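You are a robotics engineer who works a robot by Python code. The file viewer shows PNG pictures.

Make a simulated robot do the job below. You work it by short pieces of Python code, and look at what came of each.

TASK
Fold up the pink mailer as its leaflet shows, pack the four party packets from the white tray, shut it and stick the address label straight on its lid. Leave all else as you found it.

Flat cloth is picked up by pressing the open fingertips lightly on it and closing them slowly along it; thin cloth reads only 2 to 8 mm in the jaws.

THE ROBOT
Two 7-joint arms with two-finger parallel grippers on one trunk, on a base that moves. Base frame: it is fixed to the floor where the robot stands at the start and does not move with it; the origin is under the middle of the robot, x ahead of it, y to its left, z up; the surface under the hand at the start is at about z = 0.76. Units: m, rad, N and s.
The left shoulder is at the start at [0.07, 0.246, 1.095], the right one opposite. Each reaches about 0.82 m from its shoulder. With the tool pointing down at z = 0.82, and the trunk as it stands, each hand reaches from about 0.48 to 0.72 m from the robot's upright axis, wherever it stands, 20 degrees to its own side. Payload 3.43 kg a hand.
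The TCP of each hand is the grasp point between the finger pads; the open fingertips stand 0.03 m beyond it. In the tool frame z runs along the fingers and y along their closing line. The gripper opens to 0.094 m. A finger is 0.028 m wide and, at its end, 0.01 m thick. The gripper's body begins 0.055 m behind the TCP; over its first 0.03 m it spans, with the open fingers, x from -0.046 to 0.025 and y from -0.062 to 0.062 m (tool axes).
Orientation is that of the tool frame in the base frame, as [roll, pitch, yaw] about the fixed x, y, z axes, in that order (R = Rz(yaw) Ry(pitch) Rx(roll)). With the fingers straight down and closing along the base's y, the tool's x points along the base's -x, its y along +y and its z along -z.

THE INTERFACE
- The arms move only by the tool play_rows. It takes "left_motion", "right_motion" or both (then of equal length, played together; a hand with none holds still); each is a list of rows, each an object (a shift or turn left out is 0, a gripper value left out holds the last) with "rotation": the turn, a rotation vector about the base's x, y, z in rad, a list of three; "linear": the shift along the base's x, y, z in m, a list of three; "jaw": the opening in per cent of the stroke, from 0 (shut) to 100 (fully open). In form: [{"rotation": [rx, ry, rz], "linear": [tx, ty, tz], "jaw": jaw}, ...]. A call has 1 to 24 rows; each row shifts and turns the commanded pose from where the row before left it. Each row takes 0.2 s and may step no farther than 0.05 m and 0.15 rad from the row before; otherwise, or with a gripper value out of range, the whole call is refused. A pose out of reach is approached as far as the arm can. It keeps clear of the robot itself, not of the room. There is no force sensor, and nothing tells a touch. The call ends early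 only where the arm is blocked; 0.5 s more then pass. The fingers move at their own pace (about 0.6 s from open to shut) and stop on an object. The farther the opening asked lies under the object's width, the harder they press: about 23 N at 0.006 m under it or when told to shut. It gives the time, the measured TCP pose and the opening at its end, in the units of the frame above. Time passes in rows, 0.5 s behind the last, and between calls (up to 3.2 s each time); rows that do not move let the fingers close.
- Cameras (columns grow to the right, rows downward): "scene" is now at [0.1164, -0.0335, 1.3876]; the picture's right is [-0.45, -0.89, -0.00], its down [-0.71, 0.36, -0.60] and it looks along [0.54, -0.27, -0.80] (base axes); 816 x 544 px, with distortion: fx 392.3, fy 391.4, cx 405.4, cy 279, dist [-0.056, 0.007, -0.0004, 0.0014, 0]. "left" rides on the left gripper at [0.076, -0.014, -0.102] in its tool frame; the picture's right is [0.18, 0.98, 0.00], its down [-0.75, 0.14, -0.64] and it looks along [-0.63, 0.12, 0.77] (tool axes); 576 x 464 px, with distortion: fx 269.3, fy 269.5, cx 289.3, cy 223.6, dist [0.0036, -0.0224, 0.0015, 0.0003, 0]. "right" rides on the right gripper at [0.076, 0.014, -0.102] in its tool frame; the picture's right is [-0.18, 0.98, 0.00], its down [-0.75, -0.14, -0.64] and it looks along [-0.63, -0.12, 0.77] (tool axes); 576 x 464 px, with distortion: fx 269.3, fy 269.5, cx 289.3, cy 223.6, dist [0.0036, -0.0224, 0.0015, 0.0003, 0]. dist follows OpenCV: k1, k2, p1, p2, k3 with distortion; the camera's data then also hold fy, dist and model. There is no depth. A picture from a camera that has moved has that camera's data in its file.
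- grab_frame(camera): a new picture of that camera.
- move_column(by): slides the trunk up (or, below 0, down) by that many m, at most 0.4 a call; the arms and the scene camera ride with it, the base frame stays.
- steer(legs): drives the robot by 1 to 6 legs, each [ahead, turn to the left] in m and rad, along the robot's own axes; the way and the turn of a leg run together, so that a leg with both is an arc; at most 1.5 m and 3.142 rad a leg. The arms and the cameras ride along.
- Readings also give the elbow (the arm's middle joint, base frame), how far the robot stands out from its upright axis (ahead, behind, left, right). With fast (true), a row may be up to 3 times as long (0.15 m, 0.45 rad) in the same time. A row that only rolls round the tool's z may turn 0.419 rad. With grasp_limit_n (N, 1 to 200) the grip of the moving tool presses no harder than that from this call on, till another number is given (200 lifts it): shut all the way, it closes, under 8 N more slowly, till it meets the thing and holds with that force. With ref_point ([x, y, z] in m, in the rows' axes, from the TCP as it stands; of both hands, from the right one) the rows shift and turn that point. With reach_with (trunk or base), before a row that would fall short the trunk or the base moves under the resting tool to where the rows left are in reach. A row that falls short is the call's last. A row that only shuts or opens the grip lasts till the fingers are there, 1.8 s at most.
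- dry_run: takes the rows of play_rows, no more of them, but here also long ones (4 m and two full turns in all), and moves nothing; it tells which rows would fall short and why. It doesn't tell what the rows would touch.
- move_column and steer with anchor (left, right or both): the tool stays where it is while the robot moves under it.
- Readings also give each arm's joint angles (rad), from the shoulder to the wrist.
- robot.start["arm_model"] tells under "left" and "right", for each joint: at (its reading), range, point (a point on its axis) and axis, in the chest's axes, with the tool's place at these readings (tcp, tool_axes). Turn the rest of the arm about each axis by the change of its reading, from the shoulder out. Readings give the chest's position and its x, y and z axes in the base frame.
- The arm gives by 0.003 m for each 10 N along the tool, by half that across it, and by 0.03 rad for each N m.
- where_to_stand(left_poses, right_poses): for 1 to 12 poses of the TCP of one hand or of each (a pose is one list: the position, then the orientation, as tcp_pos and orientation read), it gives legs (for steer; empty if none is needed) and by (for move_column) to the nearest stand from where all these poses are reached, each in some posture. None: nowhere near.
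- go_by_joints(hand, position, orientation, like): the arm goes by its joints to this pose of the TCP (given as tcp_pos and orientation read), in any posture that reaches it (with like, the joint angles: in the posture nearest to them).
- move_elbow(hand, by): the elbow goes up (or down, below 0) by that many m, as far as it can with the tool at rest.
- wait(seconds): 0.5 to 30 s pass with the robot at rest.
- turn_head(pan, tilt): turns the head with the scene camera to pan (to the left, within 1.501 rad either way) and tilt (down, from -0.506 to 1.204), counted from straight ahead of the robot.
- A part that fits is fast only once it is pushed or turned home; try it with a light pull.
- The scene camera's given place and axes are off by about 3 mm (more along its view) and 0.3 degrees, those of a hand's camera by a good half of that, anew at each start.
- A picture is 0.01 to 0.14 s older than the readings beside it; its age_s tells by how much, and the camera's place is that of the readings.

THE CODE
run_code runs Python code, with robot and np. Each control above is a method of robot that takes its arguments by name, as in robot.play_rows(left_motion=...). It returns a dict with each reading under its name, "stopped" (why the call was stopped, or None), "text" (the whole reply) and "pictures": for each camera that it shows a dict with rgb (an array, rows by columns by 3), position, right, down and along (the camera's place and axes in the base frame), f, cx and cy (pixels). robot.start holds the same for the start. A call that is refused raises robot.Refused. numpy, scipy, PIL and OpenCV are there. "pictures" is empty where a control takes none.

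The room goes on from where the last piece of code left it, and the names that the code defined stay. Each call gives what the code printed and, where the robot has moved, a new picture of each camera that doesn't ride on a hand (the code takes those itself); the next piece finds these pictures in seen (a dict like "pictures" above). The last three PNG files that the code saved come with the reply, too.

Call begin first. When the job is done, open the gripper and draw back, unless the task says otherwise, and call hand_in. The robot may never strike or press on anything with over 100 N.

Request:
begin()

```text
The code runs in /workdir/runs/start0.
t: 0.0
left_tcp_pos: [0.4214, -0.0516, 0.9668]
left_orientation: [-3.142, 0.001, -3.141]
left_opening: 0.0942
left_joint angles: [2.138, 0.136, 1.189, 1.67, 1.689, 1.506, -2.243]
left_elbow: [0.3232, 0.2574, 1.2389]
right_tcp_pos: [0.4006, -0.4535, 1.0026]
right_orientation: [3.139, 0.001, -3.141]
right_opening: 0.0937
right_joint angles: [2.346, 1.613, 1.096, 1.948, 0.771, 2.365, 2.613]
right_elbow: [0.0893, -0.5386, 1.0952]
trunk travel left (down, up): [-0.675, 0.165]
robot x, y, heading: [-0.0006, 0.0003, -0.0]
stands out: [0.481, 0.272, 0.321, 0.598]
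chest position: [0.0002, -0.0003, 1.095]
chest axes: [[1.0, 0.0, -0.0001], [0.0, 1.0, 0.0002], [0.0001, -0.0002, 1.0]]
head pan, tilt: [-0.466, 0.925]
at 0 s; pictures: scene
```

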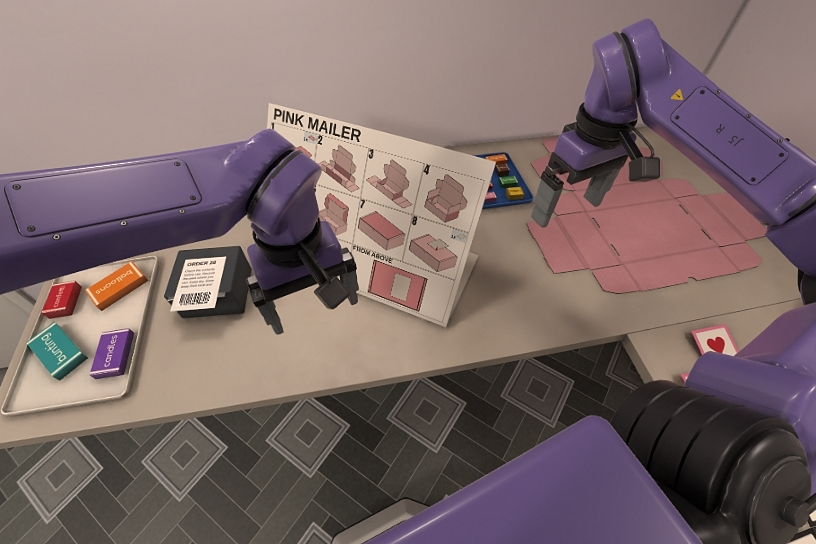

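```python
from PIL import Image
import json
print({k:(v if k not in('pictures','text') else None) for k,v in robot.start.items()})
def save(p,name,scale=1):
    im=Image.fromarray(p['rgb'])
    if scale!=1: im=im.resize((int(im.width*scale),int(im.height*scale)),Image.LANCZOS)
    im.save(name)
for c in ['left','right']:
    r=robot.grab_frame(camera=c)
    p=r['pictures'][c]
    print({k:v for k,v in p.items() if k!='rgb'})
    save(p,c+'.png',1.5)
```

```text
{'stopped': None, 'text': None, 't': 0.0, 'left_tcp_pos': [0.4214, -0.0516, 0.9668], 'left_orientation': [-3.142, 0.001, -3.141], 'left_opening': 0.0942, 'left_joint angles': [2.138, 0.136, 1.189, 1.67, 1.689, 1.506, -2.243], 'left_elbow': [0.3232, 0.2574, 1.2389], 'right_tcp_pos': [0.4006, -0.4535, 1.0026], 'right_orientation': [3.139, 0.001, -3.141], 'right_opening': 0.0937, 'right_joint angles': [2.346, 1.613, 1.096, 1.948, 0.771, 2.365, 2.613], 'right_elbow': [0.0893, -0.5386, 1.0952], 'trunk travel left (down, up)': [-0.675, 0.165], 'robot x, y, heading': [-0.0006, 0.0003, -0.0], 'stands out': [0.481, 0.272, 0.321, 0.598], 'chest position': [0.0002, -0.0003, 1.095], 'chest axes': [[1.0, 0.0, -0.0001], [0.0, 1.0, 0.0002], [0.0001, -0.0002, 1.0]], 'head pan, tilt': [-0.466, 0.925], 'pictures': None, 'arm_model': {'left': {'at': [2.13768, 0.13596, 1.18944, 1.66976, 1.68896, 1.50657, -2.24257], 'range': [[-1.15192, 2.96706], [-0.40143, 2.56563], [-2.56563, 2.56563], [0.03491, 2.51327], [-2.86234, 2.86234], [-2.86234, 2.86234], [-3.00197, 3.00197]], 'point': [[0.0699, 0.1773, 0.0], [0.0699, 0.2465, 0.0], [0.1425, 0.2583, 0.0462], [0.3209, 0.2585, 0.1468], [0.3702, 0.1604, 0.1299], [0.4207, -0.0507, 0.0622], [0.4208, -0.0508, 0.0072]], 'axis': [[0.0, -1.0, 0.0002], [-0.5371, 0.0002, 0.8435], [-0.8357, -0.1356, -0.5321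], [0.4559, 0.3686, -0.8101], [-0.222, 0.9285, 0.2976], [0.6767, 0.54, 0.5005], [-0.001, 0.0006, 1.0]], 'slides': [False, False, False, False, False, False, False], 'tcp': [0.4209, -0.0509, -0.1278], 'tool_axes': [[-1.0, -0.0012, -0.001], [-0.0012, 1.0, -0.0006], [0.001, -0.0006, -1.0]]}, 'right': {'at': [2.3459, 1.61216, 1.09572, 1.94709, 0.77213, 2.3644, 2.61206], 'range': [[-1.15192, 2.96706], [-0.40143, 2.56563], [-2.56563, 2.56563], [0.03491, 2.51327], [-2.86234, 2.86234], [-2.86234, 2.86234], [-3.00197, 3.00197]], 'point': [[0.0699, -0.1768, 0.0001], [0.0699, -0.246, 0.0001], [0.0673, -0.3328, -0.0024], [0.0896, -0.5364, 0.0006], [0.1954, -0.5287, 0.0335], [0.3999, -0.453, 0.0983], [0.3999, -0.4529, 0.0433]], 'axis': [[0.0, -1.0, 0.0002], [0.6998, -0.0002, -0.7143], [-0.0295, -0.9992, -0.0287], [-0.2959, -0.0187, 0.955], [0.8988, 0.333, 0.285], [0.4377, 0.7477, -0.4993], [0.0003, 0.001, -1.0]], 'slides': [False, False, False, False, False, False, False], 'tcp': [0.3999, -0.4528, -0.0917], 'tool_axes': [[-1.0, 0.0003, -0.0003], [0.0003, 1.0, 0.001], [0.0003, 0.001, -1.0]]}}}
{'position': array([ 0.3455, -0.0655,  1.069 ]), 'right': array([-1.838e-01,  9.830e-01,  9.000e-04]), 'down': array([0.7536, 0.1402, 0.6422]), 'along': array([ 0.6312,  0.1186, -0.7666]), 'f': 269.3, 'cx': 289.3, 'cy': 223.6, 'fy': 269.5, 'dist': array([ 0.0036, -0.0224,  0.0015,  0.0003,  0.    ]), 'model': 'radial', 'age_s': 0.048}
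{'position': array([ 0.3228, -0.4385,  1.1035]), 'right': array([0.1848, 0.9828, 0.0014]), 'down': array([ 0.7538, -0.1426,  0.6414]), 'along': array([ 0.6306, -0.1175, -0.7672]), 'f': 269.3, 'cx': 289.3, 'cy': 223.6, 'fy': 269.5, 'dist': array([ 0.0036, -0.0224,  0.0015,  0.0003,  0.    ]), 'model': 'radial', 'age_s': 0.031}
at 0 s; pictures: left.png, right.png
```

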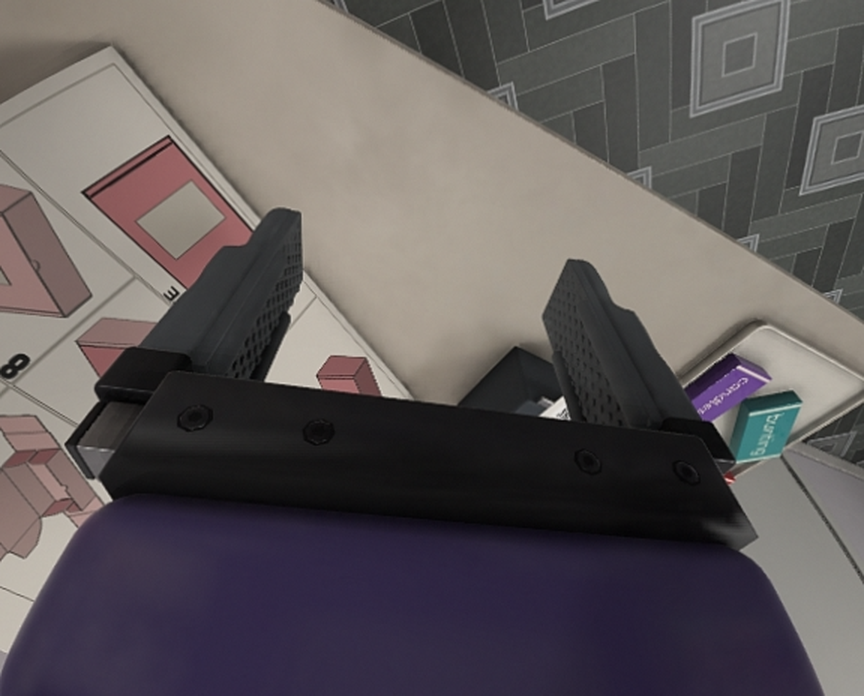

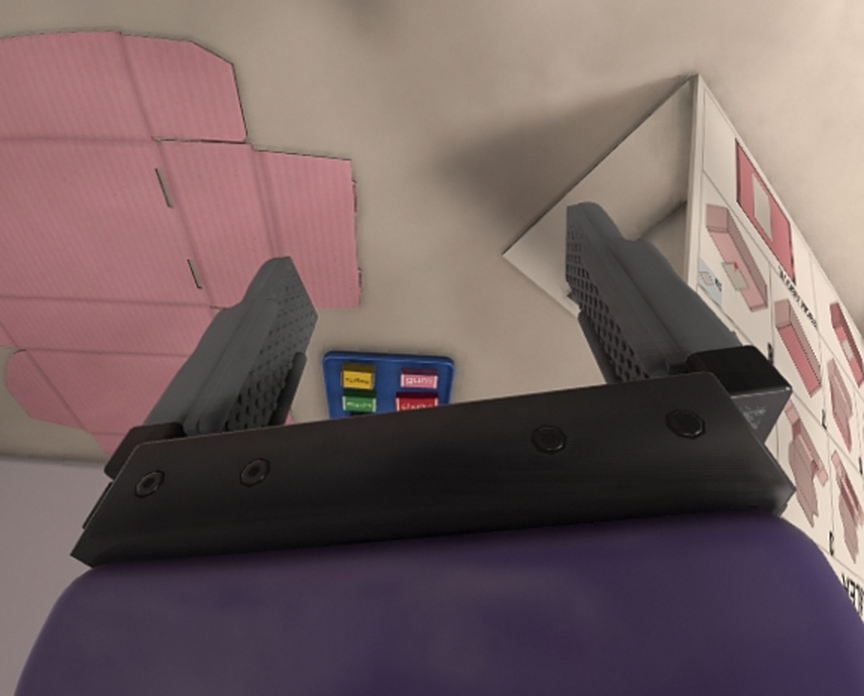

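```python
import cv2
from scipy.spatial.transform import Rotation as Rot
np.set_printoptions(precision=4,suppress=True,linewidth=160)
def K(p): return np.array([[p['f'],0,p['cx']],[0,p.get('fy',p['f']),p['cy']],[0,0,1.]])
def Rc(p): return np.array([p['right'],p['down'],p['along']],float)
def ray(p,u,v):
    n=cv2.undistortPointsIter(np.array([[[u,v]]],float),K(p),np.array(p['dist'],float),None,None,(3,50,1e-9))[0,0]
    d=Rc(p).T@np.array([n[0],n[1],1.]); return d/np.linalg.norm(d)
def onz(p,u,v,z=0.76):
    d=ray(p,u,v);o=np.array(p['position'],float);return o+d*(z-o[2])/d[2]
def proj(p,X):
    X=np.atleast_2d(np.array(X,float)); Xc=(X-np.array(p['position']))@Rc(p).T
    uv,_=cv2.projectPoints(Xc,np.zeros(3),np.zeros(3),K(p),np.array(p['dist'],float)); return uv[:,0,:]
def tri(obs):
    A=np.zeros((3,3));b=np.zeros(3)
    for p,u,v in obs:
        d=ray(p,u,v);M=np.eye(3)-np.outer(d,d);A+=M;b+=M@np.array(p['position'])
    X=np.linalg.solve(A,b)
    return X,[np.round(proj(p,X)[0]-[u,v],1) for p,u,v in obs]
def grab(c):
    r=robot.grab_frame(camera=c); global S; S=r; return r['pictures'][c]
def crop(p,name,x0,y0,x1,y1,s=4,grid=True,pts=None):
    im=cv2.resize(p['rgb'][y0:y1,x0:x1],None,fx=s,fy=s,interpolation=cv2.INTER_CUBIC).copy()
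    if grid:
        step=10 if (x1-x0)<130 else (20 if (x1-x0)<330 else 50)
        for x in range((x0//step+1)*step,x1,step):
            X=int((x-x0+.5)*s); cv2.line(im,(X,0),(X,8),(255,255,0),1); cv2.putText(im,str(x),(X-12,20),0,0.38,(255,255,0),1)
        for y in range((y0//step+1)*step,y1,step):
            Y=int((y-y0+.5)*s); cv2.line(im,(0,Y),(8,Y),(255,255,0),1); cv2.putText(im,str(y),(10,Y+4),0,0.38,(255,255,0),1)
    if pts is not None:
        for u,v in pts: cv2.circle(im,(int((u-x0+.5)*s),int((v-y0+.5)*s)),3,(0,255,0),1)
    Image.fromarray(im).save(name)
sc=grab('scene'); print({k:v for k,v in sc.items() if k!='rgb'})
for n,uv in dict(edgeL=(0,447),edgeR=(625,335),edge2=(645,383),back1=(450,147),back2=(640,127),leafBR=(447,326),leafback=(478,254),tray1=(2,413),tray2=(128,396),tray3=(157,256),lab=(205,285),m1=(602,290),m2=(760,264),m3=(528,224),m4=(530,165)).items():
    print(n,onz(sc,*uv))
print(S.keys())
```

```text
{'position': array([ 0.1164, -0.0335,  1.3876]), 'right': array([-0.4488, -0.8936, -0.0001]), 'down': array([-0.714 ,  0.3586, -0.6013]), 'along': array([ 0.5374, -0.2698, -0.799 ]), 'f': 392.3, 'cx': 405.4, 'cy': 279.0, 'fy': 391.4, 'dist': array([-0.056 ,  0.007 , -0.0004,  0.0014,  0.    ]), 'model': 'radial', 'age_s': 0.031}
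edgeL [0.5285 0.4858 0.76  ]
edgeR [ 0.2424 -0.5474  0.76  ]
edge2 [ 0.1574 -0.5095  0.76  ]
back1 [ 0.8849 -0.5542  0.76  ]
back2 [ 0.7297 -1.1111  0.76  ]
leafBR [ 0.4073 -0.2651  0.76  ]
leafback [ 0.5289 -0.4117  0.76  ]
tray1 [0.5905 0.4883 0.76  ]
tray2 [0.5274 0.2831 0.76  ]
tray3 [0.8337 0.2044 0.76  ]
lab [0.706  0.1219 0.76  ]
m1 [ 0.3389 -0.5815  0.76  ]
m2 [ 0.2322 -0.9447  0.76  ]
m3 [ 0.5535 -0.5618  0.76  ]
m4 [ 0.725  -0.7005  0.76  ]
dict_keys(['stopped', 'text', 'taken', 'pictures'])
at 0 s; pictures: none, as the robot has not moved
```

```python
ST=dict(robot.start)
def upd(r):
    for k,v in r.items():
        if k not in('pictures','text'): ST[k]=v
    return r
def pose(h): return np.array(ST[h+'_tcp_pos'],float),Rot.from_euler('xyz',ST[h+'_orientation'])
def show():
    for h in('left','right'):
        p,R=pose(h); M=R.as_matrix()
        print(h,p,'x',M[:,0].round(3),'y',M[:,1].round(3),'z',M[:,2].round(3),'open',ST[h+'_opening'],'q',ST[h+'_joint angles'],'elb',ST[h+'_elbow'])
    print('base',ST['robot x, y, heading'],'chest',ST['chest position'],'t',ST['t'])
r=upd(robot.play_rows(left_motion=[{'linear':[0,0.04,0.01]}]*9))
print(r['text']); print(r['pictures'].keys())
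```

```text
t: 2.8
left_tcp_pos: [0.4232, 0.2889, 1.0476]
left_orientation: [-3.139, 0.005, -3.134]
left_opening: 0.0942
left_joint angles: [2.848, 0.976, 0.529, 2.026, 1.609, 1.763, -3.007]
left_elbow: [0.1449, 0.4783, 1.2525]
left hand out of reach, approached as far as the arm can: row 9 (row 9: joint 7 at its end (1 is at the shoulder); short by 0.023 m and 0.0 rad)
right_tcp_pos: [0.4005, -0.4534, 1.0025]
right_orientation: [3.139, 0.001, -3.141]
right_opening: 0.0937
right_joint angles: [2.346, 1.613, 1.094, 1.948, 0.773, 2.361, 2.615]
right_elbow: [0.0919, -0.5363, 1.0945]
left joints allow a turn about the tool's z of: [0.0, -5.934]
trunk travel left (down, up): [-0.675, 0.165]
robot x, y, heading: [-0.0006, 0.0003, -0.0]
stands out: [0.472, 0.272, 0.558, 0.598]
chest position: [0.0001, -0.0006, 1.0958]
chest axes: [[1.0, 0.0001, 0.0], [-0.0001, 1.0, 0.0002], [0.0, -0.0002, 1.0]]
head pan, tilt: [-0.466, 0.925]
dict_keys([])
at 3 s; pictures: scene
```

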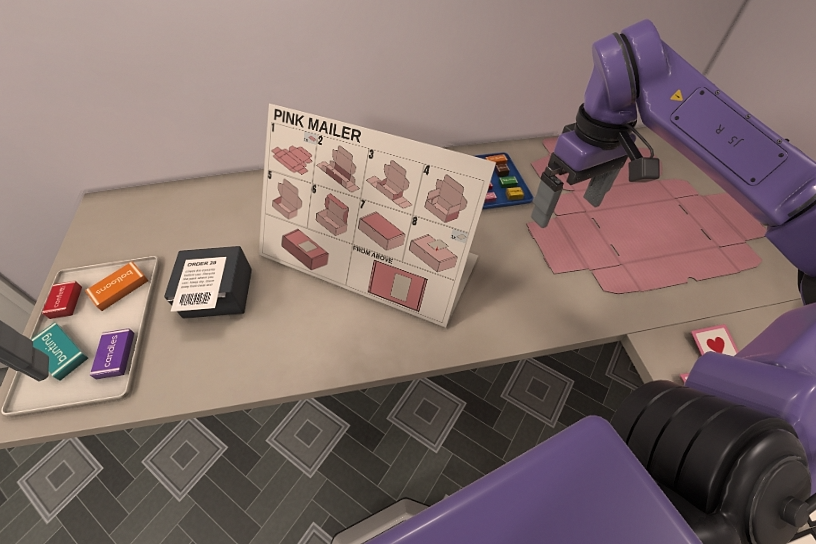

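```python
sc=grab('scene'); crop(sc,'a.png',250,95,505,335,s=5,grid=False)
upd(robot.turn_head(pan=-1.3,tilt=0.9)); s2=grab('scene'); save(s2,'b.png',1.4)
upd(robot.turn_head(pan=0.6,tilt=0.8)); s3=grab('scene'); save(s3,'c.png',1.2)
upd(robot.turn_head(pan=-0.3,tilt=0.75))
```

```text
at 8 s; pictures: scene, a.png, b.png, c.png
```

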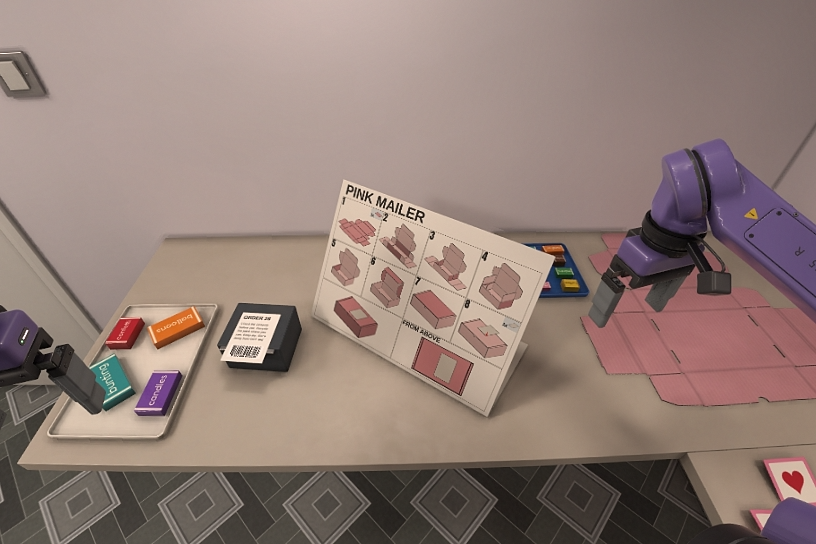

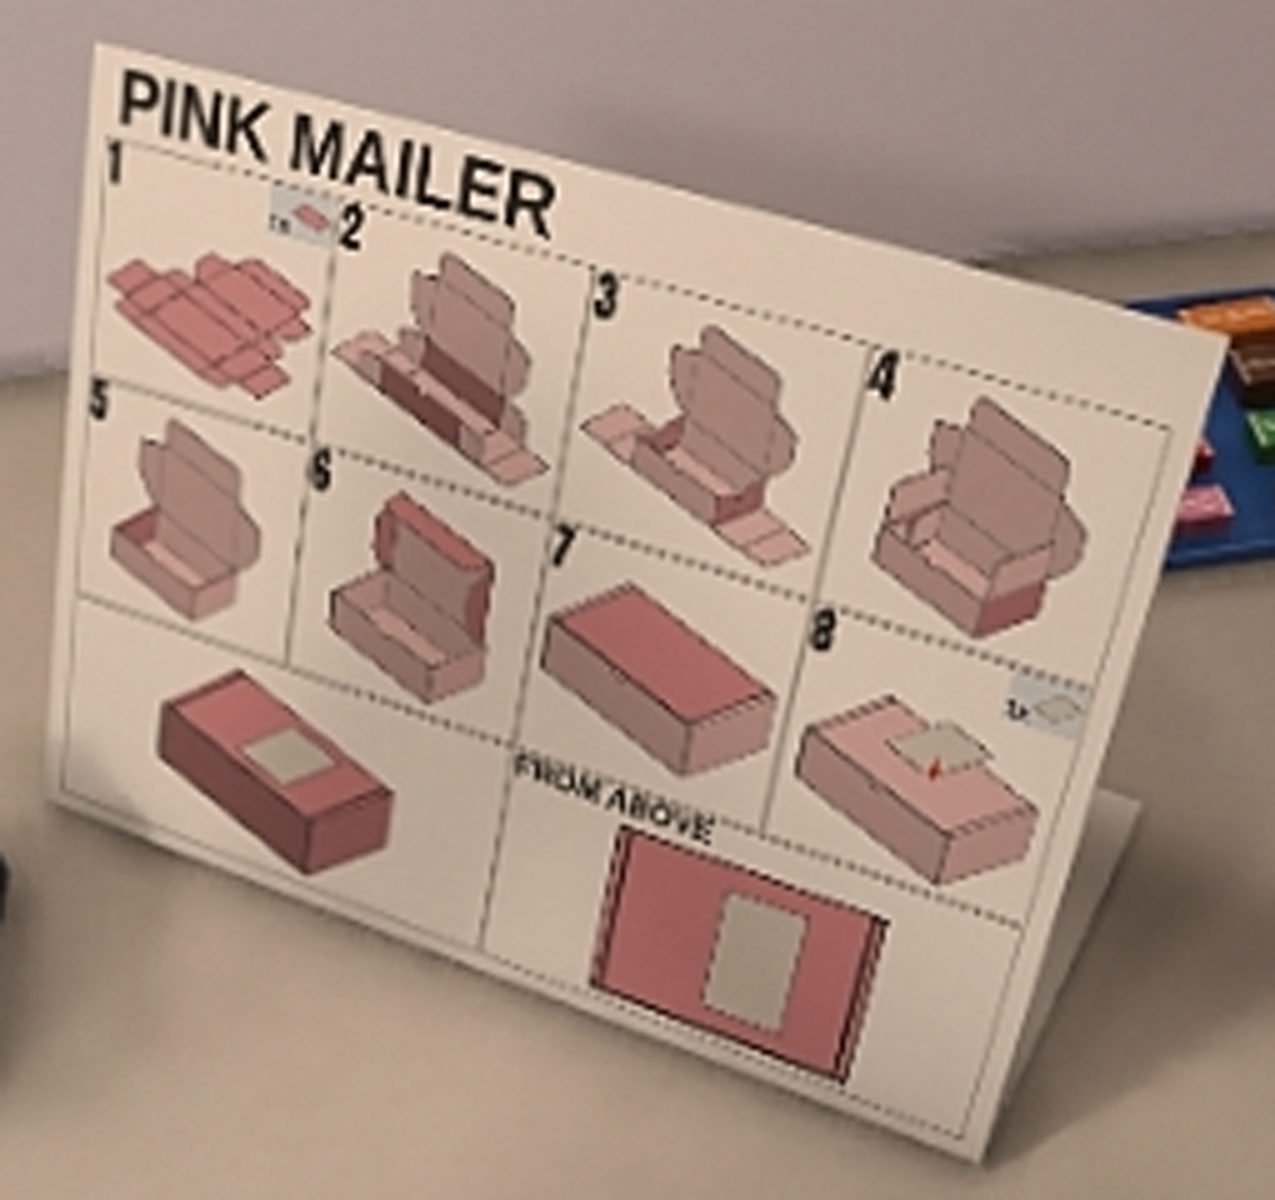

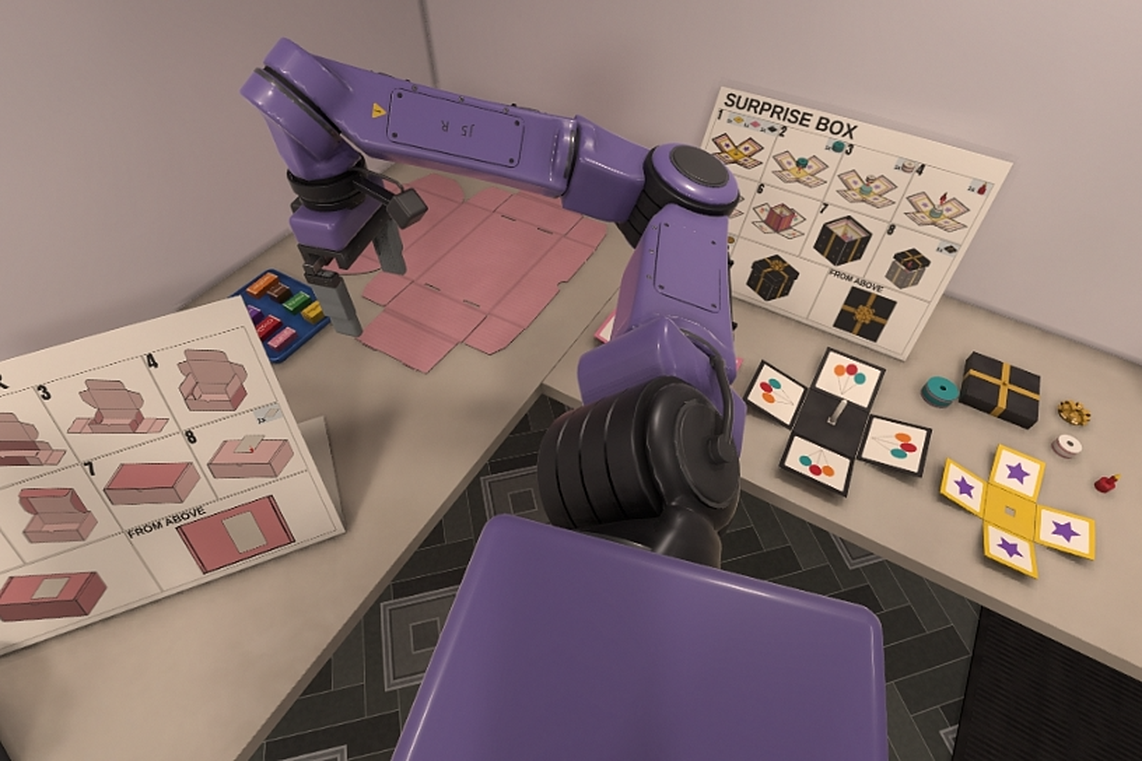

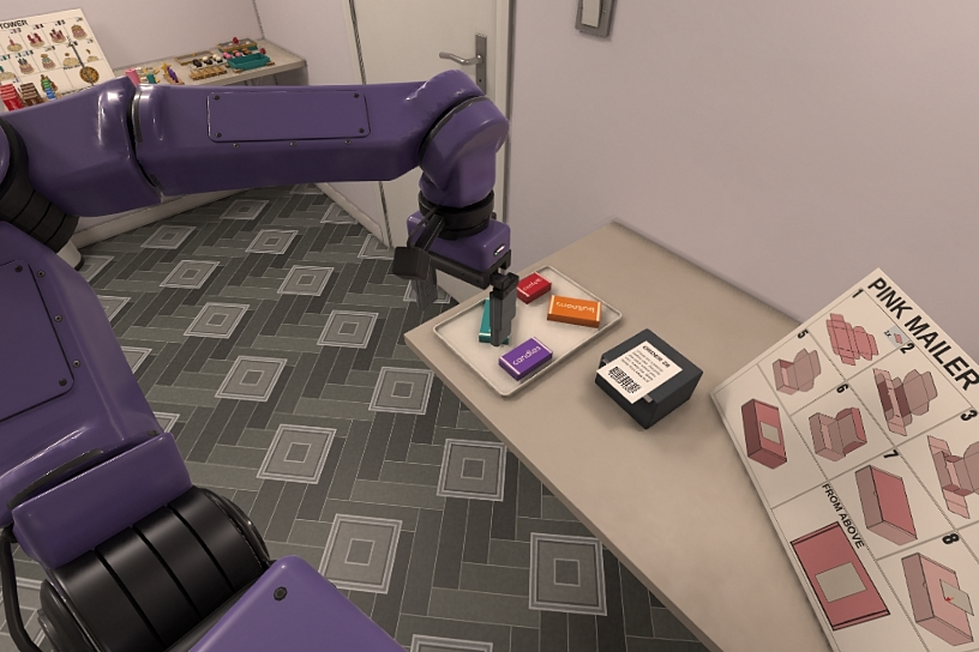

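```python
AM=robot.start['arm_model']
def fk_chest(h,q,allp=False):
    m=AM[h]; R=np.eye(3); t=np.zeros(3); pts=[];axs=[]
    for i in range(7):
        a=np.array(m['axis'][i]);a=a/np.linalg.norm(a);p=np.array(m['point'][i])
        pts.append(R@p+t);axs.append(R@a)
        Ri=Rot.from_rotvec(a*(q[i]-m['at'][i])).as_matrix()
        t=R@(p-Ri@p)+t; R=R@Ri
    P=R@np.array(m['tcp'])+t; M=R@np.array(m['tool_axes']).T
    return (P,M,np.array(pts),np.array(axs)) if allp else (P,M)
def chest(): return np.array(ST['chest position']),np.array(ST['chest axes']).T
def fk(h,q,ch=None):
    c,C=ch or chest(); P,M,pts,axs=fk_chest(h,q,True); return c+C@P,C@M,pts@C.T+c,axs@C.T
for h in('left','right'):
    P,M,pts,_=fk(h,ST[h+'_joint angles']); print(P,ST[h+'_tcp_pos'],Rot.from_matrix(M).as_euler('xyz'),pts[3],ST[h+'_elbow'])
a0=np.radians(-15.5)
def ortho(p,xr,yr,res=0.002,z=0.76,ang=0,org=(0,0)):
    # image up = +u, image left = +v
    us=np.arange(xr[1],xr[0],-res); vs=np.arange(yr[1],yr[0],-res)
    U,V=np.meshgrid(us,vs,indexing='ij')
    X=np.stack([org[0]+U*np.cos(ang)-V*np.sin(ang),org[1]+U*np.sin(ang)+V*np.cos(ang),np.full_like(U,z)],-1).reshape(-1,3)
    Xc=(X-np.array(p['position']))@Rc(p).T
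    x=Xc[:,0]/Xc[:,2];y=Xc[:,1]/Xc[:,2];r2=x*x+y*y;k1,k2,p1,p2,k3=p['dist']
    f=1+k1*r2+k2*r2*r2
    xd=x*f+2*p1*x*y+p2*(r2+2*x*x); yd=y*f+p1*(r2+2*y*y)+2*p2*x*y
    u=p['f']*xd+p['cx'];v=p['fy']*yd+p['cy']
    bad=(Xc[:,2]<=0.01)|(r2>3); u[bad]=-10
    return cv2.remap(p['rgb'],u.reshape(U.shape).astype(np.float32),v.reshape(U.shape).astype(np.float32),cv2.INTER_CUBIC)
def gridon(im,xr,yr,res,step=0.1,lines=True):
    im=im.copy();ov=im.copy()
    for x in np.arange(np.ceil(xr[0]/step)*step,xr[1],step):
        r=int(round((xr[1]-x)/res)); cv2.line(ov,(0,r),(im.shape[1] if lines else 10,r),(0,255,255),1); cv2.putText(im,'%.2f'%x,(2,r-2),0,0.4,(255,255,0),1);cv2.putText(ov,'%.2f'%x,(2,r-2),0,0.4,(255,255,0),1)
    for y in np.arange(np.ceil(yr[0]/step)*step,yr[1],step):
        c=int(round((yr[1]-y)/res)); cv2.line(ov,(c,0),(c,im.shape[0] if lines else 10),(0,255,255),1); cv2.putText(im,'%.2f'%y,(c+2,12),0,0.4,(255,255,0),1);cv2.putText(ov,'%.2f'%y,(c+2,12),0,0.4,(255,255,0),1)
    return cv2.addWeighted(im,0.7,ov,0.3,0)
xr=(-0.3,1.1);yr=(-1.2,0.7)
A=ortho(sc,xr,yr,0.0015,ang=a0);B=ortho(s2,xr,yr,0.0015,ang=a0)
m=A.sum(2)==0; m[:,int(1.15/0.0015):]=True; A[m]=B[m]
Image.fromarray(gridon(A,xr,yr,0.0015)).save('a.png')
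upd(robot.turn_head(pan=0,tilt=1.2))
```

```text
[0.4233 0.2882 1.0481] [0.4232, 0.289, 1.0475] [-3.1372  0.0045 -3.1318] [0.145  0.4774 1.2556] [0.1449, 0.4783, 1.2525]
[ 0.4001 -0.4533  1.0033] [0.4006, -0.4534, 1.0026] [3.1408 0.0009 3.1406] [ 0.0895 -0.5369  1.0961] [0.0919, -0.5363, 1.0945]
at 9 s; pictures: scene, a.png
```

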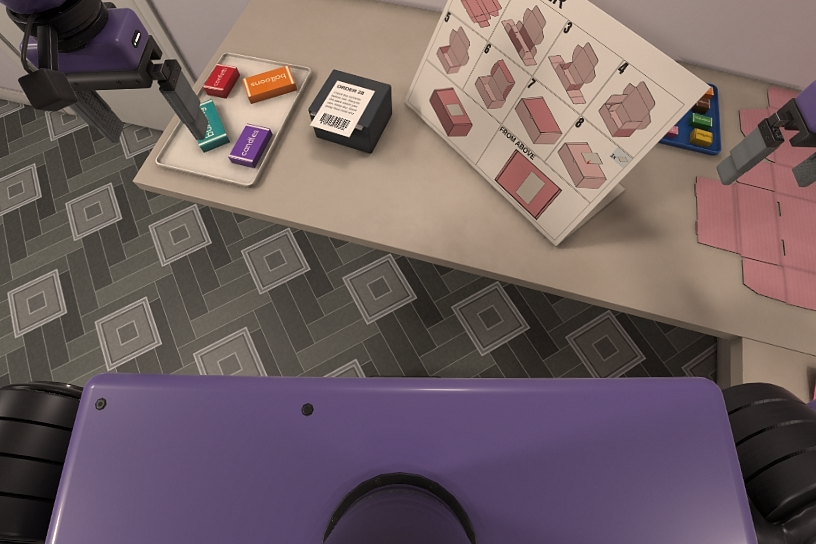

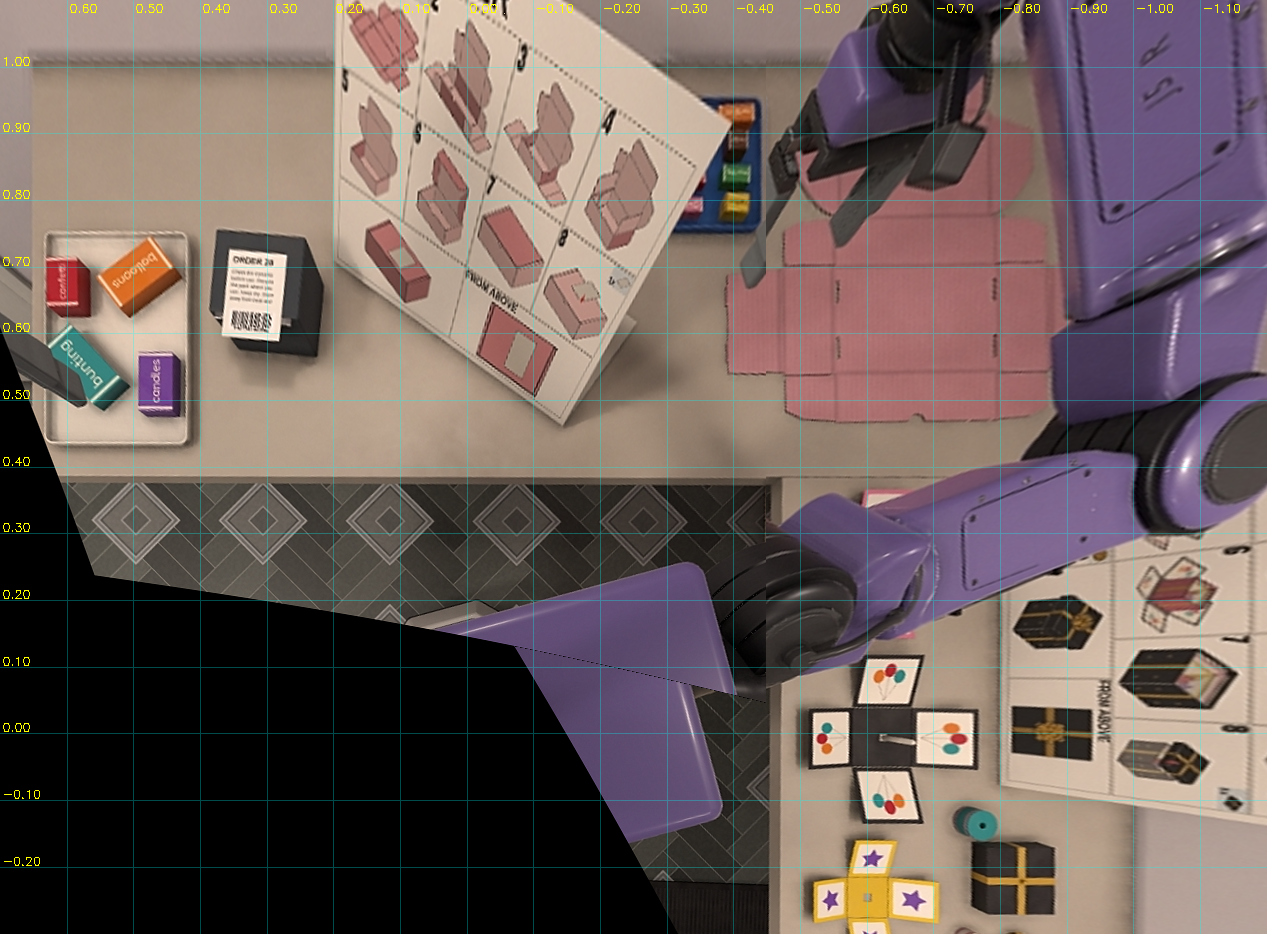

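```python
def unit(v): v=np.array(v,float); return v/np.linalg.norm(v)
def Rzx(z,x):
    z=unit(z);x=np.array(x,float);x=unit(x-z*(x@z));return Rot.from_matrix(np.column_stack([x,np.cross(z,x),z]))
def Rzy(z,y):
    z=unit(z);y=np.array(y,float);y=unit(y-z*(y@z));return Rot.from_matrix(np.column_stack([np.cross(y,z),y,z]))
RT=Rot.from_euler('z',a0)
def T(u,v,z): return RT.apply([u,v,z])
def Ti(p): return RT.inv().apply(p)
LO=np.array(AM['left']['range'])[:,0];HI=np.array(AM['left']['range'])[:,1]
def ik(h,P,R,q0,ch=None,it=80,mid=0.0):
    q=np.array(q0,float);M=R.as_matrix()
    for k in range(it):
        p,m,pts,axs=fk(h,q,ch)
        e=np.r_[P-p,0.3*Rot.from_matrix(M@m.T).as_rotvec()]
        if np.linalg.norm(e)<2e-4 and (mid==0 or k>25): break
        J=np.vstack([np.cross(axs,p-pts).T,0.3*axs.T])
        Ji=J.T@np.linalg.inv(J@J.T+1e-4*np.eye(6))
        dq=Ji@e
        if mid and k<25:
            x=(q-(LO+HI)/2)/((HI-LO)/2); dq+= (np.eye(7)-Ji@J)@(-mid*x**3)
        n=np.abs(dq).max()
        if n>0.4:dq*=0.4/n
        q=np.clip(q+dq,LO+0.02,HI-0.02)
    return q,np.linalg.norm(e)
def iks(h,P,R,ch=None,n=30,seed=0):
    rng=np.random.default_rng(seed);out=[]
    for i in range(n):
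        q,e=ik(h,P,R,rng.uniform(LO,HI)*0.8+0.1*(LO+HI),ch,mid=0.4)
        if e<1e-3 and not any(np.abs(q-o).max()<0.5 for o in out): out.append(q)
    out.sort(key=lambda q:-np.minimum(q-LO,HI-q).min())
    return out
CMD={}
def rows_for(p0,R0,wps,step=0.04,rs=0.12):
    rows=[]
    for w in wps:
        p1,R1=np.array(w[0],float),w[1]; rv=(R1*R0.inv()).as_rotvec(); d=p1-p0
        n=max(1,int(np.ceil(max(np.linalg.norm(d)/step,np.linalg.norm(rv)/rs)-1e-6)))
        for i in range(n):
            r={'linear':(d/n).tolist(),'rotation':(rv/n).tolist()}
            if len(w)>2 and w[2] is not None: r['jaw']=w[2]
            rows.append(r)
        p0,R0=p1,R1
    return rows
def play(**kw):
    r=upd(robot.play_rows(**kw))
    bad=[l for l in r['text'].split('\n') if 'reach' in l or 'block' in l or 'short' in l or 'stop' in l]
    if r['stopped'] or bad: print('!!',r['stopped'],bad)
    return r,bool(r['stopped'] or bad)
def path(h,wps,step=0.04,rs=0.12,**kw):
    p0,R0=pose(h); rows=rows_for(p0,R0,wps,step,rs)
    for i in range(0,len(rows),24):
        r,bad=play(**{h+'_motion':rows[i:i+24]},**kw)
        if bad: return False
    return True
def go(h,p,R=None,jaw=None,**kw): return path(h,[(p,R if R is not None else pose(h)[1],jaw)],**kw)
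def gj(h,p,R,like=None):
    kw={} if like is None else {'like':[float(x) for x in like]}
    r=upd(robot.go_by_joints(hand=h,position=[float(x) for x in p],orientation=R.as_euler('xyz').tolist(),**kw))
    if r['stopped']: print('!!',r['stopped'])
    return r
CAMP={'left':np.array([0.076,-0.014,-0.102]),'right':np.array([0.076,0.014,-0.102])}
CAMR={'left':np.array([[0.18,0.98,0],[-0.75,0.14,-0.64],[-0.63,0.12,0.77]]),'right':np.array([[-0.18,0.98,0],[-0.75,-0.14,-0.64],[-0.63,-0.12,0.77]])}
def lookpose(h,campos,target,xhint,up=0.35):
    # tool pose such that the point 'up' rad above the picture centre falls on target; xhint ~ tool +x (camera side)
    d=unit(np.array(target)-campos); a=unit(CAMR[h][2]*np.cos(up)-CAMR[h][1]*np.sin(up))
    Rw=Rzx(d,xhint);Rt=Rzx(a,[1,0,0]);R=Rw*Rt.inv()
    return campos-R.apply(CAMP[h]),R
# leaflet corners
s4=grab('scene')
BL=onz(sc,259,255);BR=onz(sc,447,326);print(BL,BR,np.linalg.norm(BL-BR))
n=unit(np.cross(BR-BL,[0,0,1])); print(n)
cen=(BL+BR)/2-n*0.05+[0,0,0.15]
cp=cen+n*0.27+[0,0,0.10]
P,R=lookpose('left',cp,cen,[0,0,1]);print(P,R.as_matrix())
for q in iks('left',P,R): print(q,fk('left',q)[2][3])
```

```text
[0.7356 0.0035 0.76  ] [ 0.4077 -0.2653  0.76  ] 0.4240203312899368
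[-0.634   0.7733  0.    ]
[ 0.4912 -0.0438  0.9325] [[ 0.0091 -0.7281  0.6854]
 [-0.0111 -0.6855 -0.728 ]
 [ 0.9999 -0.001  -0.0143]]
[ 0.5641  0.6245  2.0702  2.095  -0.4044  0.4856  0.9262] [0.2157 0.3942 0.8921]
[ 0.9822  0.7241  1.6544  2.095  -0.7509  0.639   1.4761] [0.2681 0.4157 0.9666]
[ 1.5649  0.6264  1.0749  2.0951 -0.9468  0.936   1.9157] [0.3198 0.3946 1.0803]
[ 1.4509  0.6687  1.188   2.0949  2.6753 -0.8683 -0.8478] [0.3112 0.4039 1.0557]
at 9 s; pictures: none, as the robot has not moved
```

```python
P0=P+n*0.07+[0,0,0.05]
gj('left',P0,R,like=[1.5649,0.6264,1.0749,2.0951,-0.9468,0.936,1.9157]);show()
go('left',P+[0,0,0.02],R)
pl=grab('left');save(pl,'a.png',2)
```

```text
left [0.4463 0.0104 0.9826] x [ 0.011 -0.015  1.   ] y [-0.727 -0.686 -0.002] z [ 0.686 -0.727 -0.019] open 0.0942 q [1.707, 0.902, 1.033, 2.389, -0.869, 0.885, 1.841] elb [0.2699, 0.4592, 1.1045]
right [ 0.4005 -0.4534  1.0025] x [-1.    -0.001 -0.001] y [-0.001  1.     0.003] z [ 0.001  0.003 -1.   ] open 0.0937 q [2.344, 1.614, 1.093, 1.95, 0.775, 2.356, 2.616] elb [0.09, -0.5371, 1.0967]
base [-0.0006, 0.0003, -0.0] chest [-0.0008, -0.0008, 1.0968] t 14.6
at 16 s; pictures: scene, a.png
```

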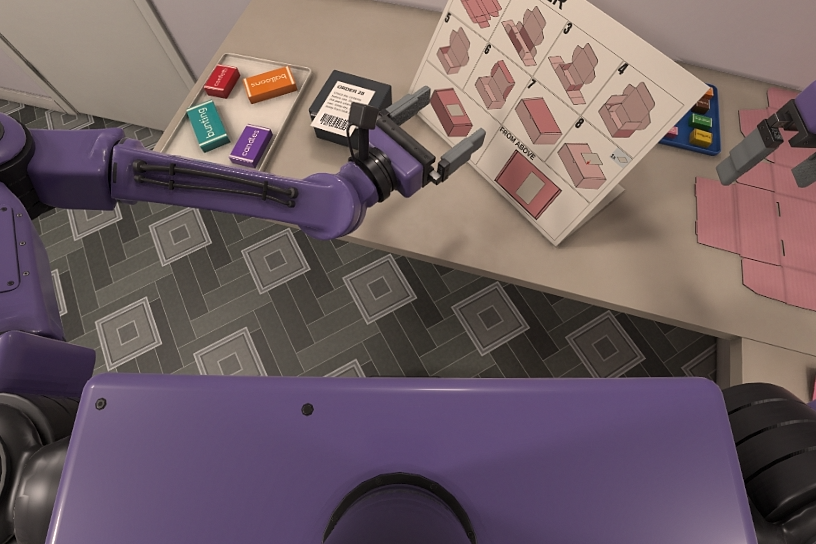

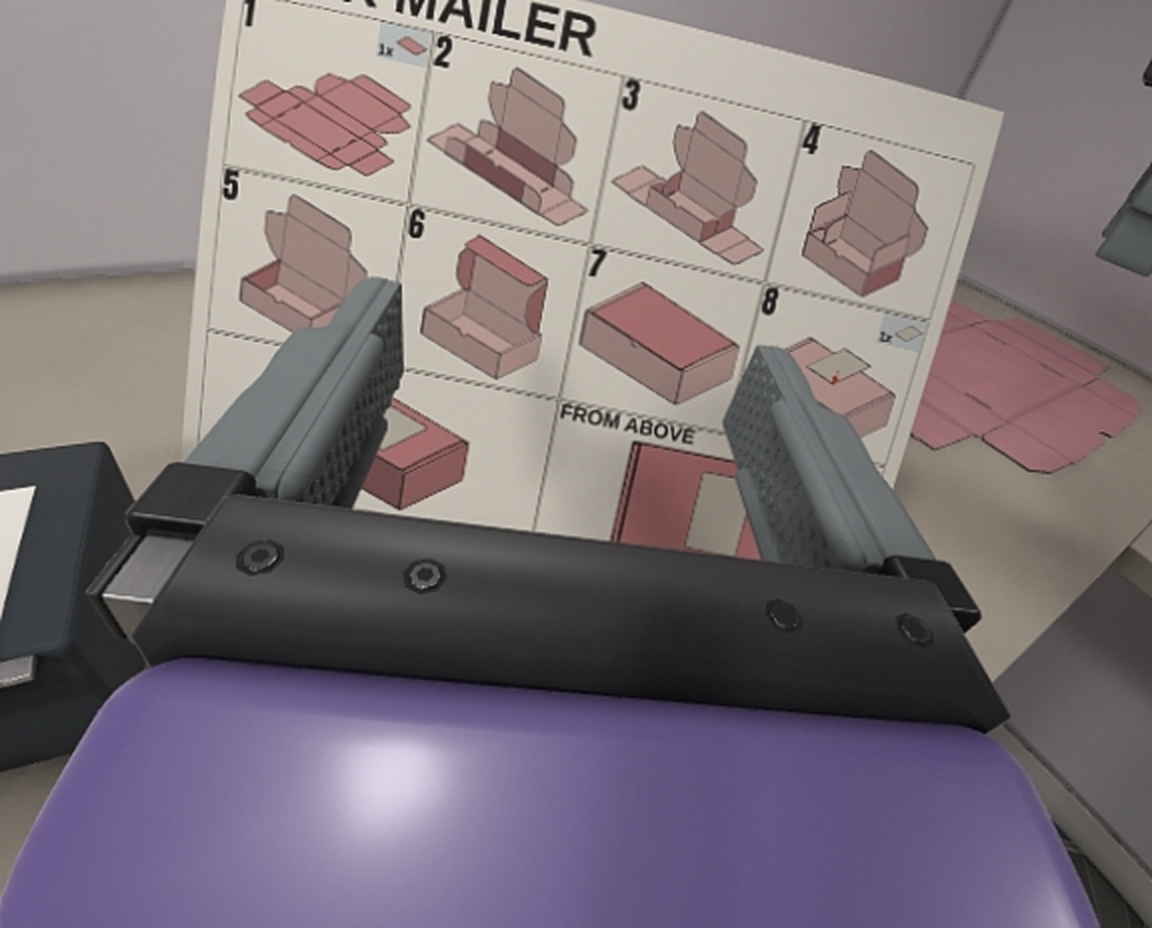

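```python
TR,e=tri([(pl,501.5,56),(sc,495.5,162.5)]);print(TR,e)
upv=TR-BR; nl=unit(np.cross(BR-BL,upv)); print(nl,upv,np.linalg.norm(upv))
def rect(p,O,ex,ey,W,H,res):
    xs=np.arange(0,W,res);ys=np.arange(0,H,res);Xg,Yg=np.meshgrid(xs,ys)
    X=(O+Xg[...,None]*ex+Yg[...,None]*ey).reshape(-1,3)
    uv=proj(p,X).astype(np.float32)
    return cv2.remap(p['rgb'],uv[:,0].reshape(Xg.shape),uv[:,1].reshape(Xg.shape),cv2.INTER_CUBIC)
ex=unit(BR-BL);ey=-unit(upv-ex*(upv@ex));TL=BL+upv
ims=[]
for (a,b) in [(0.13,0.105),(0.30,0.105),(0.30,0.19),(0.13,0.19)]:
    tg=TL+ex*a+ey*b
    cp=tg+nl*0.185+[0,0,0.01]
    P,R=lookpose('left',cp,tg,[0,0,1],up=0.42)
    tip=P+R.apply([0,0,0.03]); print('tip clearance',(tip-BL)@nl,tip[2])
    if (tip-BL)@nl<0.035 or tip[2]<0.81: continue
    go('left',P,R);p=grab('left')
    ims.append(rect(p,TL+ex*(a-0.115)+ey*(b-0.062),ex,ey,0.23,0.12,0.0003))
im=np.vstack([np.hstack(ims[:2]),np.hstack(ims[2:][::-1])]) if len(ims)==4 else np.vstack(ims)
Image.fromarray(im).save('a.png')
```

```text
[ 0.496  -0.3761  1.0248] [array([-0.2, -0.5]), array([0.2, 0.4])]
[-0.5591  0.682   0.4716] [ 0.0883 -0.1108  0.2648] 0.300344130967967
tip clearance 0.04350439750181102 0.9213870865151889
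tip clearance 0.04350439750181095 0.9213870865151889
tip clearance 0.04350439750181094 0.846430949852025
tip clearance 0.043504397501811 0.846430949852025
at 21 s; pictures: scene, a.png
```

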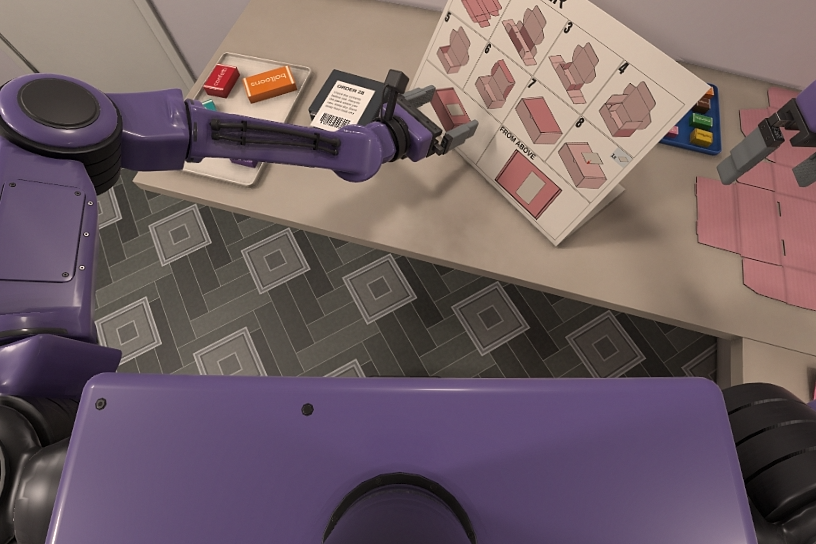

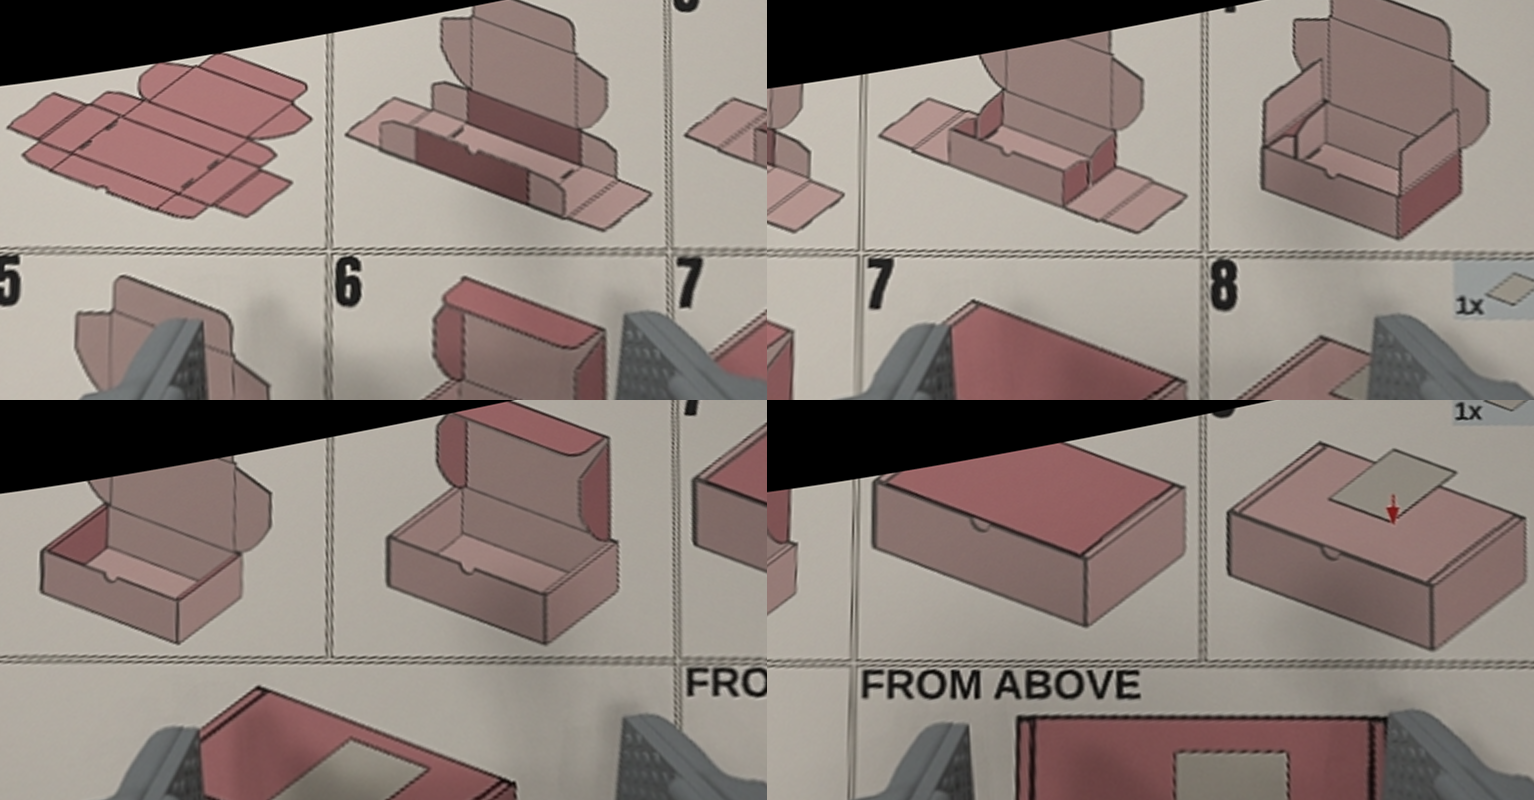

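```python
P,R=pose('left')
go('left',P+n*0.10+[0,0,0.12],R)
cp=np.array([0.12,0.72,1.0]);P,R=lookpose('left',cp,np.array([0.2,0,0.45]),[0,0,1],up=0.3);print(P,R.as_matrix())
qs=iks('left',P,R)
for q in qs: print(q,fk('left',q)[2][3])
cp=np.array([0.30,0.70,0.95]);P,R=lookpose('left',cp,np.array([0.1,0,0.45]),[0,0,1],up=0.3);print(P,R.as_matrix())
qs=iks('left',P,R)
for q in qs: print(q,fk('left',q)[2][3])
show()
```

```text
[0.1229 0.6401 0.9001] [[ 0.0284 -0.9824  0.1849]
 [-0.2559 -0.1859 -0.9487]
 [ 0.9663 -0.0203 -0.2566]]
[0.2711 0.6205 0.854 ] [[-0.058  -0.9797 -0.1917]
 [-0.2031  0.1996 -0.9586]
 [ 0.9774 -0.0167 -0.2106]]
left [0.5441 0.0169 0.9736] x [ 0.168 -0.207  0.964] y [-0.74  -0.673 -0.015] z [ 0.652 -0.71  -0.266] open 0.0942 q [2.086, 0.677, 0.805, 2.079, -0.564, 0.506, 2.187] elb [0.2888, 0.4108, 1.1922]
right [ 0.4008 -0.4536  1.0024] x [-1.    -0.001 -0.001] y [-0.001  1.     0.003] z [ 0.001  0.003 -1.   ] open 0.0937 q [2.347, 1.611, 1.098, 1.946, 0.771, 2.37, 2.609] elb [0.0872, -0.5392, 1.0947]
base [-0.0006, 0.0003, -0.0] chest [0.0007, -0.0007, 1.0936] t 22.4
at 22 s; pictures: scene
```

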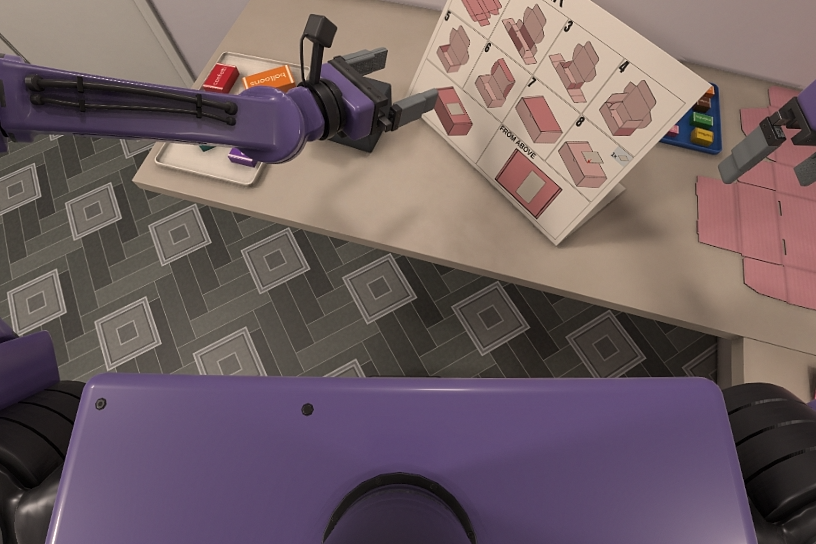

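```python
for cp,tg,xh in [((0.25,0.62,1.0),(0.1,0,0.35),(0.3,1,0)),((0.25,0.62,1.0),(0.15,0,0.35),(1,0,0)),((0.25,0.62,1.0),(0.15,0,0.35),(-1,0,0)),((0.25,0.62,1.0),(0.15,0,0.35),(0,-1,0))]:
    P,R=lookpose('left',np.array(cp),np.array(tg),xh,up=0.3);print(P,R.as_matrix()[:,2])
    for q in iks('left',P,R,n=15): print('   ',q,fk('left',q)[2][3])
```

```text
[0.2277 0.5128 0.9337] [-0.1364 -0.3505 -0.9266]
    [ 1.3434  2.1997  1.738   2.0327 -0.4167 -2.0871 -1.3306] [-0.0711  0.4971  1.1317]
    [1.3184 2.2027 1.7511 2.0329 1.3249 2.0697 0.3955] [-0.0708  0.4966  1.1358]
    [ 2.8339  0.3029 -1.0528  2.0326  0.5402 -1.2862 -2.7439] [0.1661 0.3566 1.3452]
    [ 2.0836 -0.0012 -1.348   2.0327 -2.7613  1.7796 -1.1303] [0.3262 0.2743 1.2298]
    [-1.1319  0.9379 -1.756   2.0332  0.6263  2.7074  0.0601] [-0.0608  0.4965  1.0261]
[0.2051 0.5331 0.9175] [ 0.2737 -0.6045 -0.7481]
    [ 2.4135  0.4699 -1.3314  1.9035  1.482  -1.8862  1.8706] [0.2391 0.4025 1.2718]
    [ 1.508   2.4034  1.4897  1.9039  1.716   1.8434 -1.0316] [-0.1234  0.4625  1.1036]
    [-0.9936  0.6644 -1.7793  1.9041  1.0271  2.4225 -1.1469] [-0.1021  0.4472  0.9741]
    [ 1.9404  2.4455  1.3966  1.9037 -0.3078 -2.193  -2.6531] [-0.1172  0.4539  1.0155]
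    [ 0.1132  2.4934  1.7924  1.9034  0.6142 -1.4423  2.2351] [0.0532 0.4436 1.3064]
[0.2674 0.5369 0.9043] [-0.4778 -0.661  -0.5786]
    [ 2.2479  0.5589 -0.8224  1.4208  0.9858 -2.161  -0.6117] [0.2657 0.4177 1.2244]
    [0.9006 1.7274 1.9041 1.4213 1.0781 2.7739 1.4767] [0.063  0.5361 1.1122]
    [ 0.915   1.7265  1.8923  1.4212  0.3681 -2.7783  0.7703] [0.0628 0.5362 1.1116]
    [-0.4738  2.2184  2.5344  1.4208  0.5058 -2.1667 -0.1885] [0.1659 0.4868 1.226 ]
[0.2272 0.5578 0.8905] [ 0.0154 -0.9078 -0.419 ]
    [ 0.8411  1.9189  1.6004  1.3607  0.5177 -2.2878  1.7126] [0.0184 0.528  1.1417]
    [ 2.4159  0.9098 -0.9741  1.3607  1.3398 -2.3685  1.1065] [0.1883 0.4893 1.2011]
at 22 s; pictures: none, as the robot has not moved
```

```python
P,R=pose('left')
go('left',P+np.array([-0.08,0.12,0.12]),R)
P,R=lookpose('left',np.array((0.25,0.62,1.0)),np.array((0.1,0,0.35)),(0.3,1,0),up=0.3)
try:
    gj('left',P+[0,0,0.05],R,like=[1.3184,2.2027,1.7511,2.0329,1.3249,2.0697,0.3955])
except robot.Refused as e:
    print(e); gj('left',P+[0,0,0.05],R)
show()
pl=grab('left');save(pl,'a.png',2)
```

```text
left [0.2273 0.5141 0.9832] x [ 0.283  0.883 -0.374] y [ 0.95  -0.312 -0.018] z [-0.133 -0.35  -0.927] open 0.0942 q [1.333, 2.206, 1.873, 2.016, 1.274, 2.253, 0.326] elb [-0.0714, 0.4978, 1.1395]
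right [ 0.4006 -0.4534  1.0025] x [-1.    -0.001 -0.001] y [-0.001  1.     0.003] z [ 0.001  0.003 -1.   ] open 0.0937 q [2.527, 1.621, 0.911, 1.951, 0.757, 2.367, 2.609] elb [0.0912, -0.5388, 1.0972]
base [-0.0006, 0.0003, -0.0] chest [0.0011, 0.0008, 1.0979] t 27.6
at 28 s; pictures: scene, a.png
```

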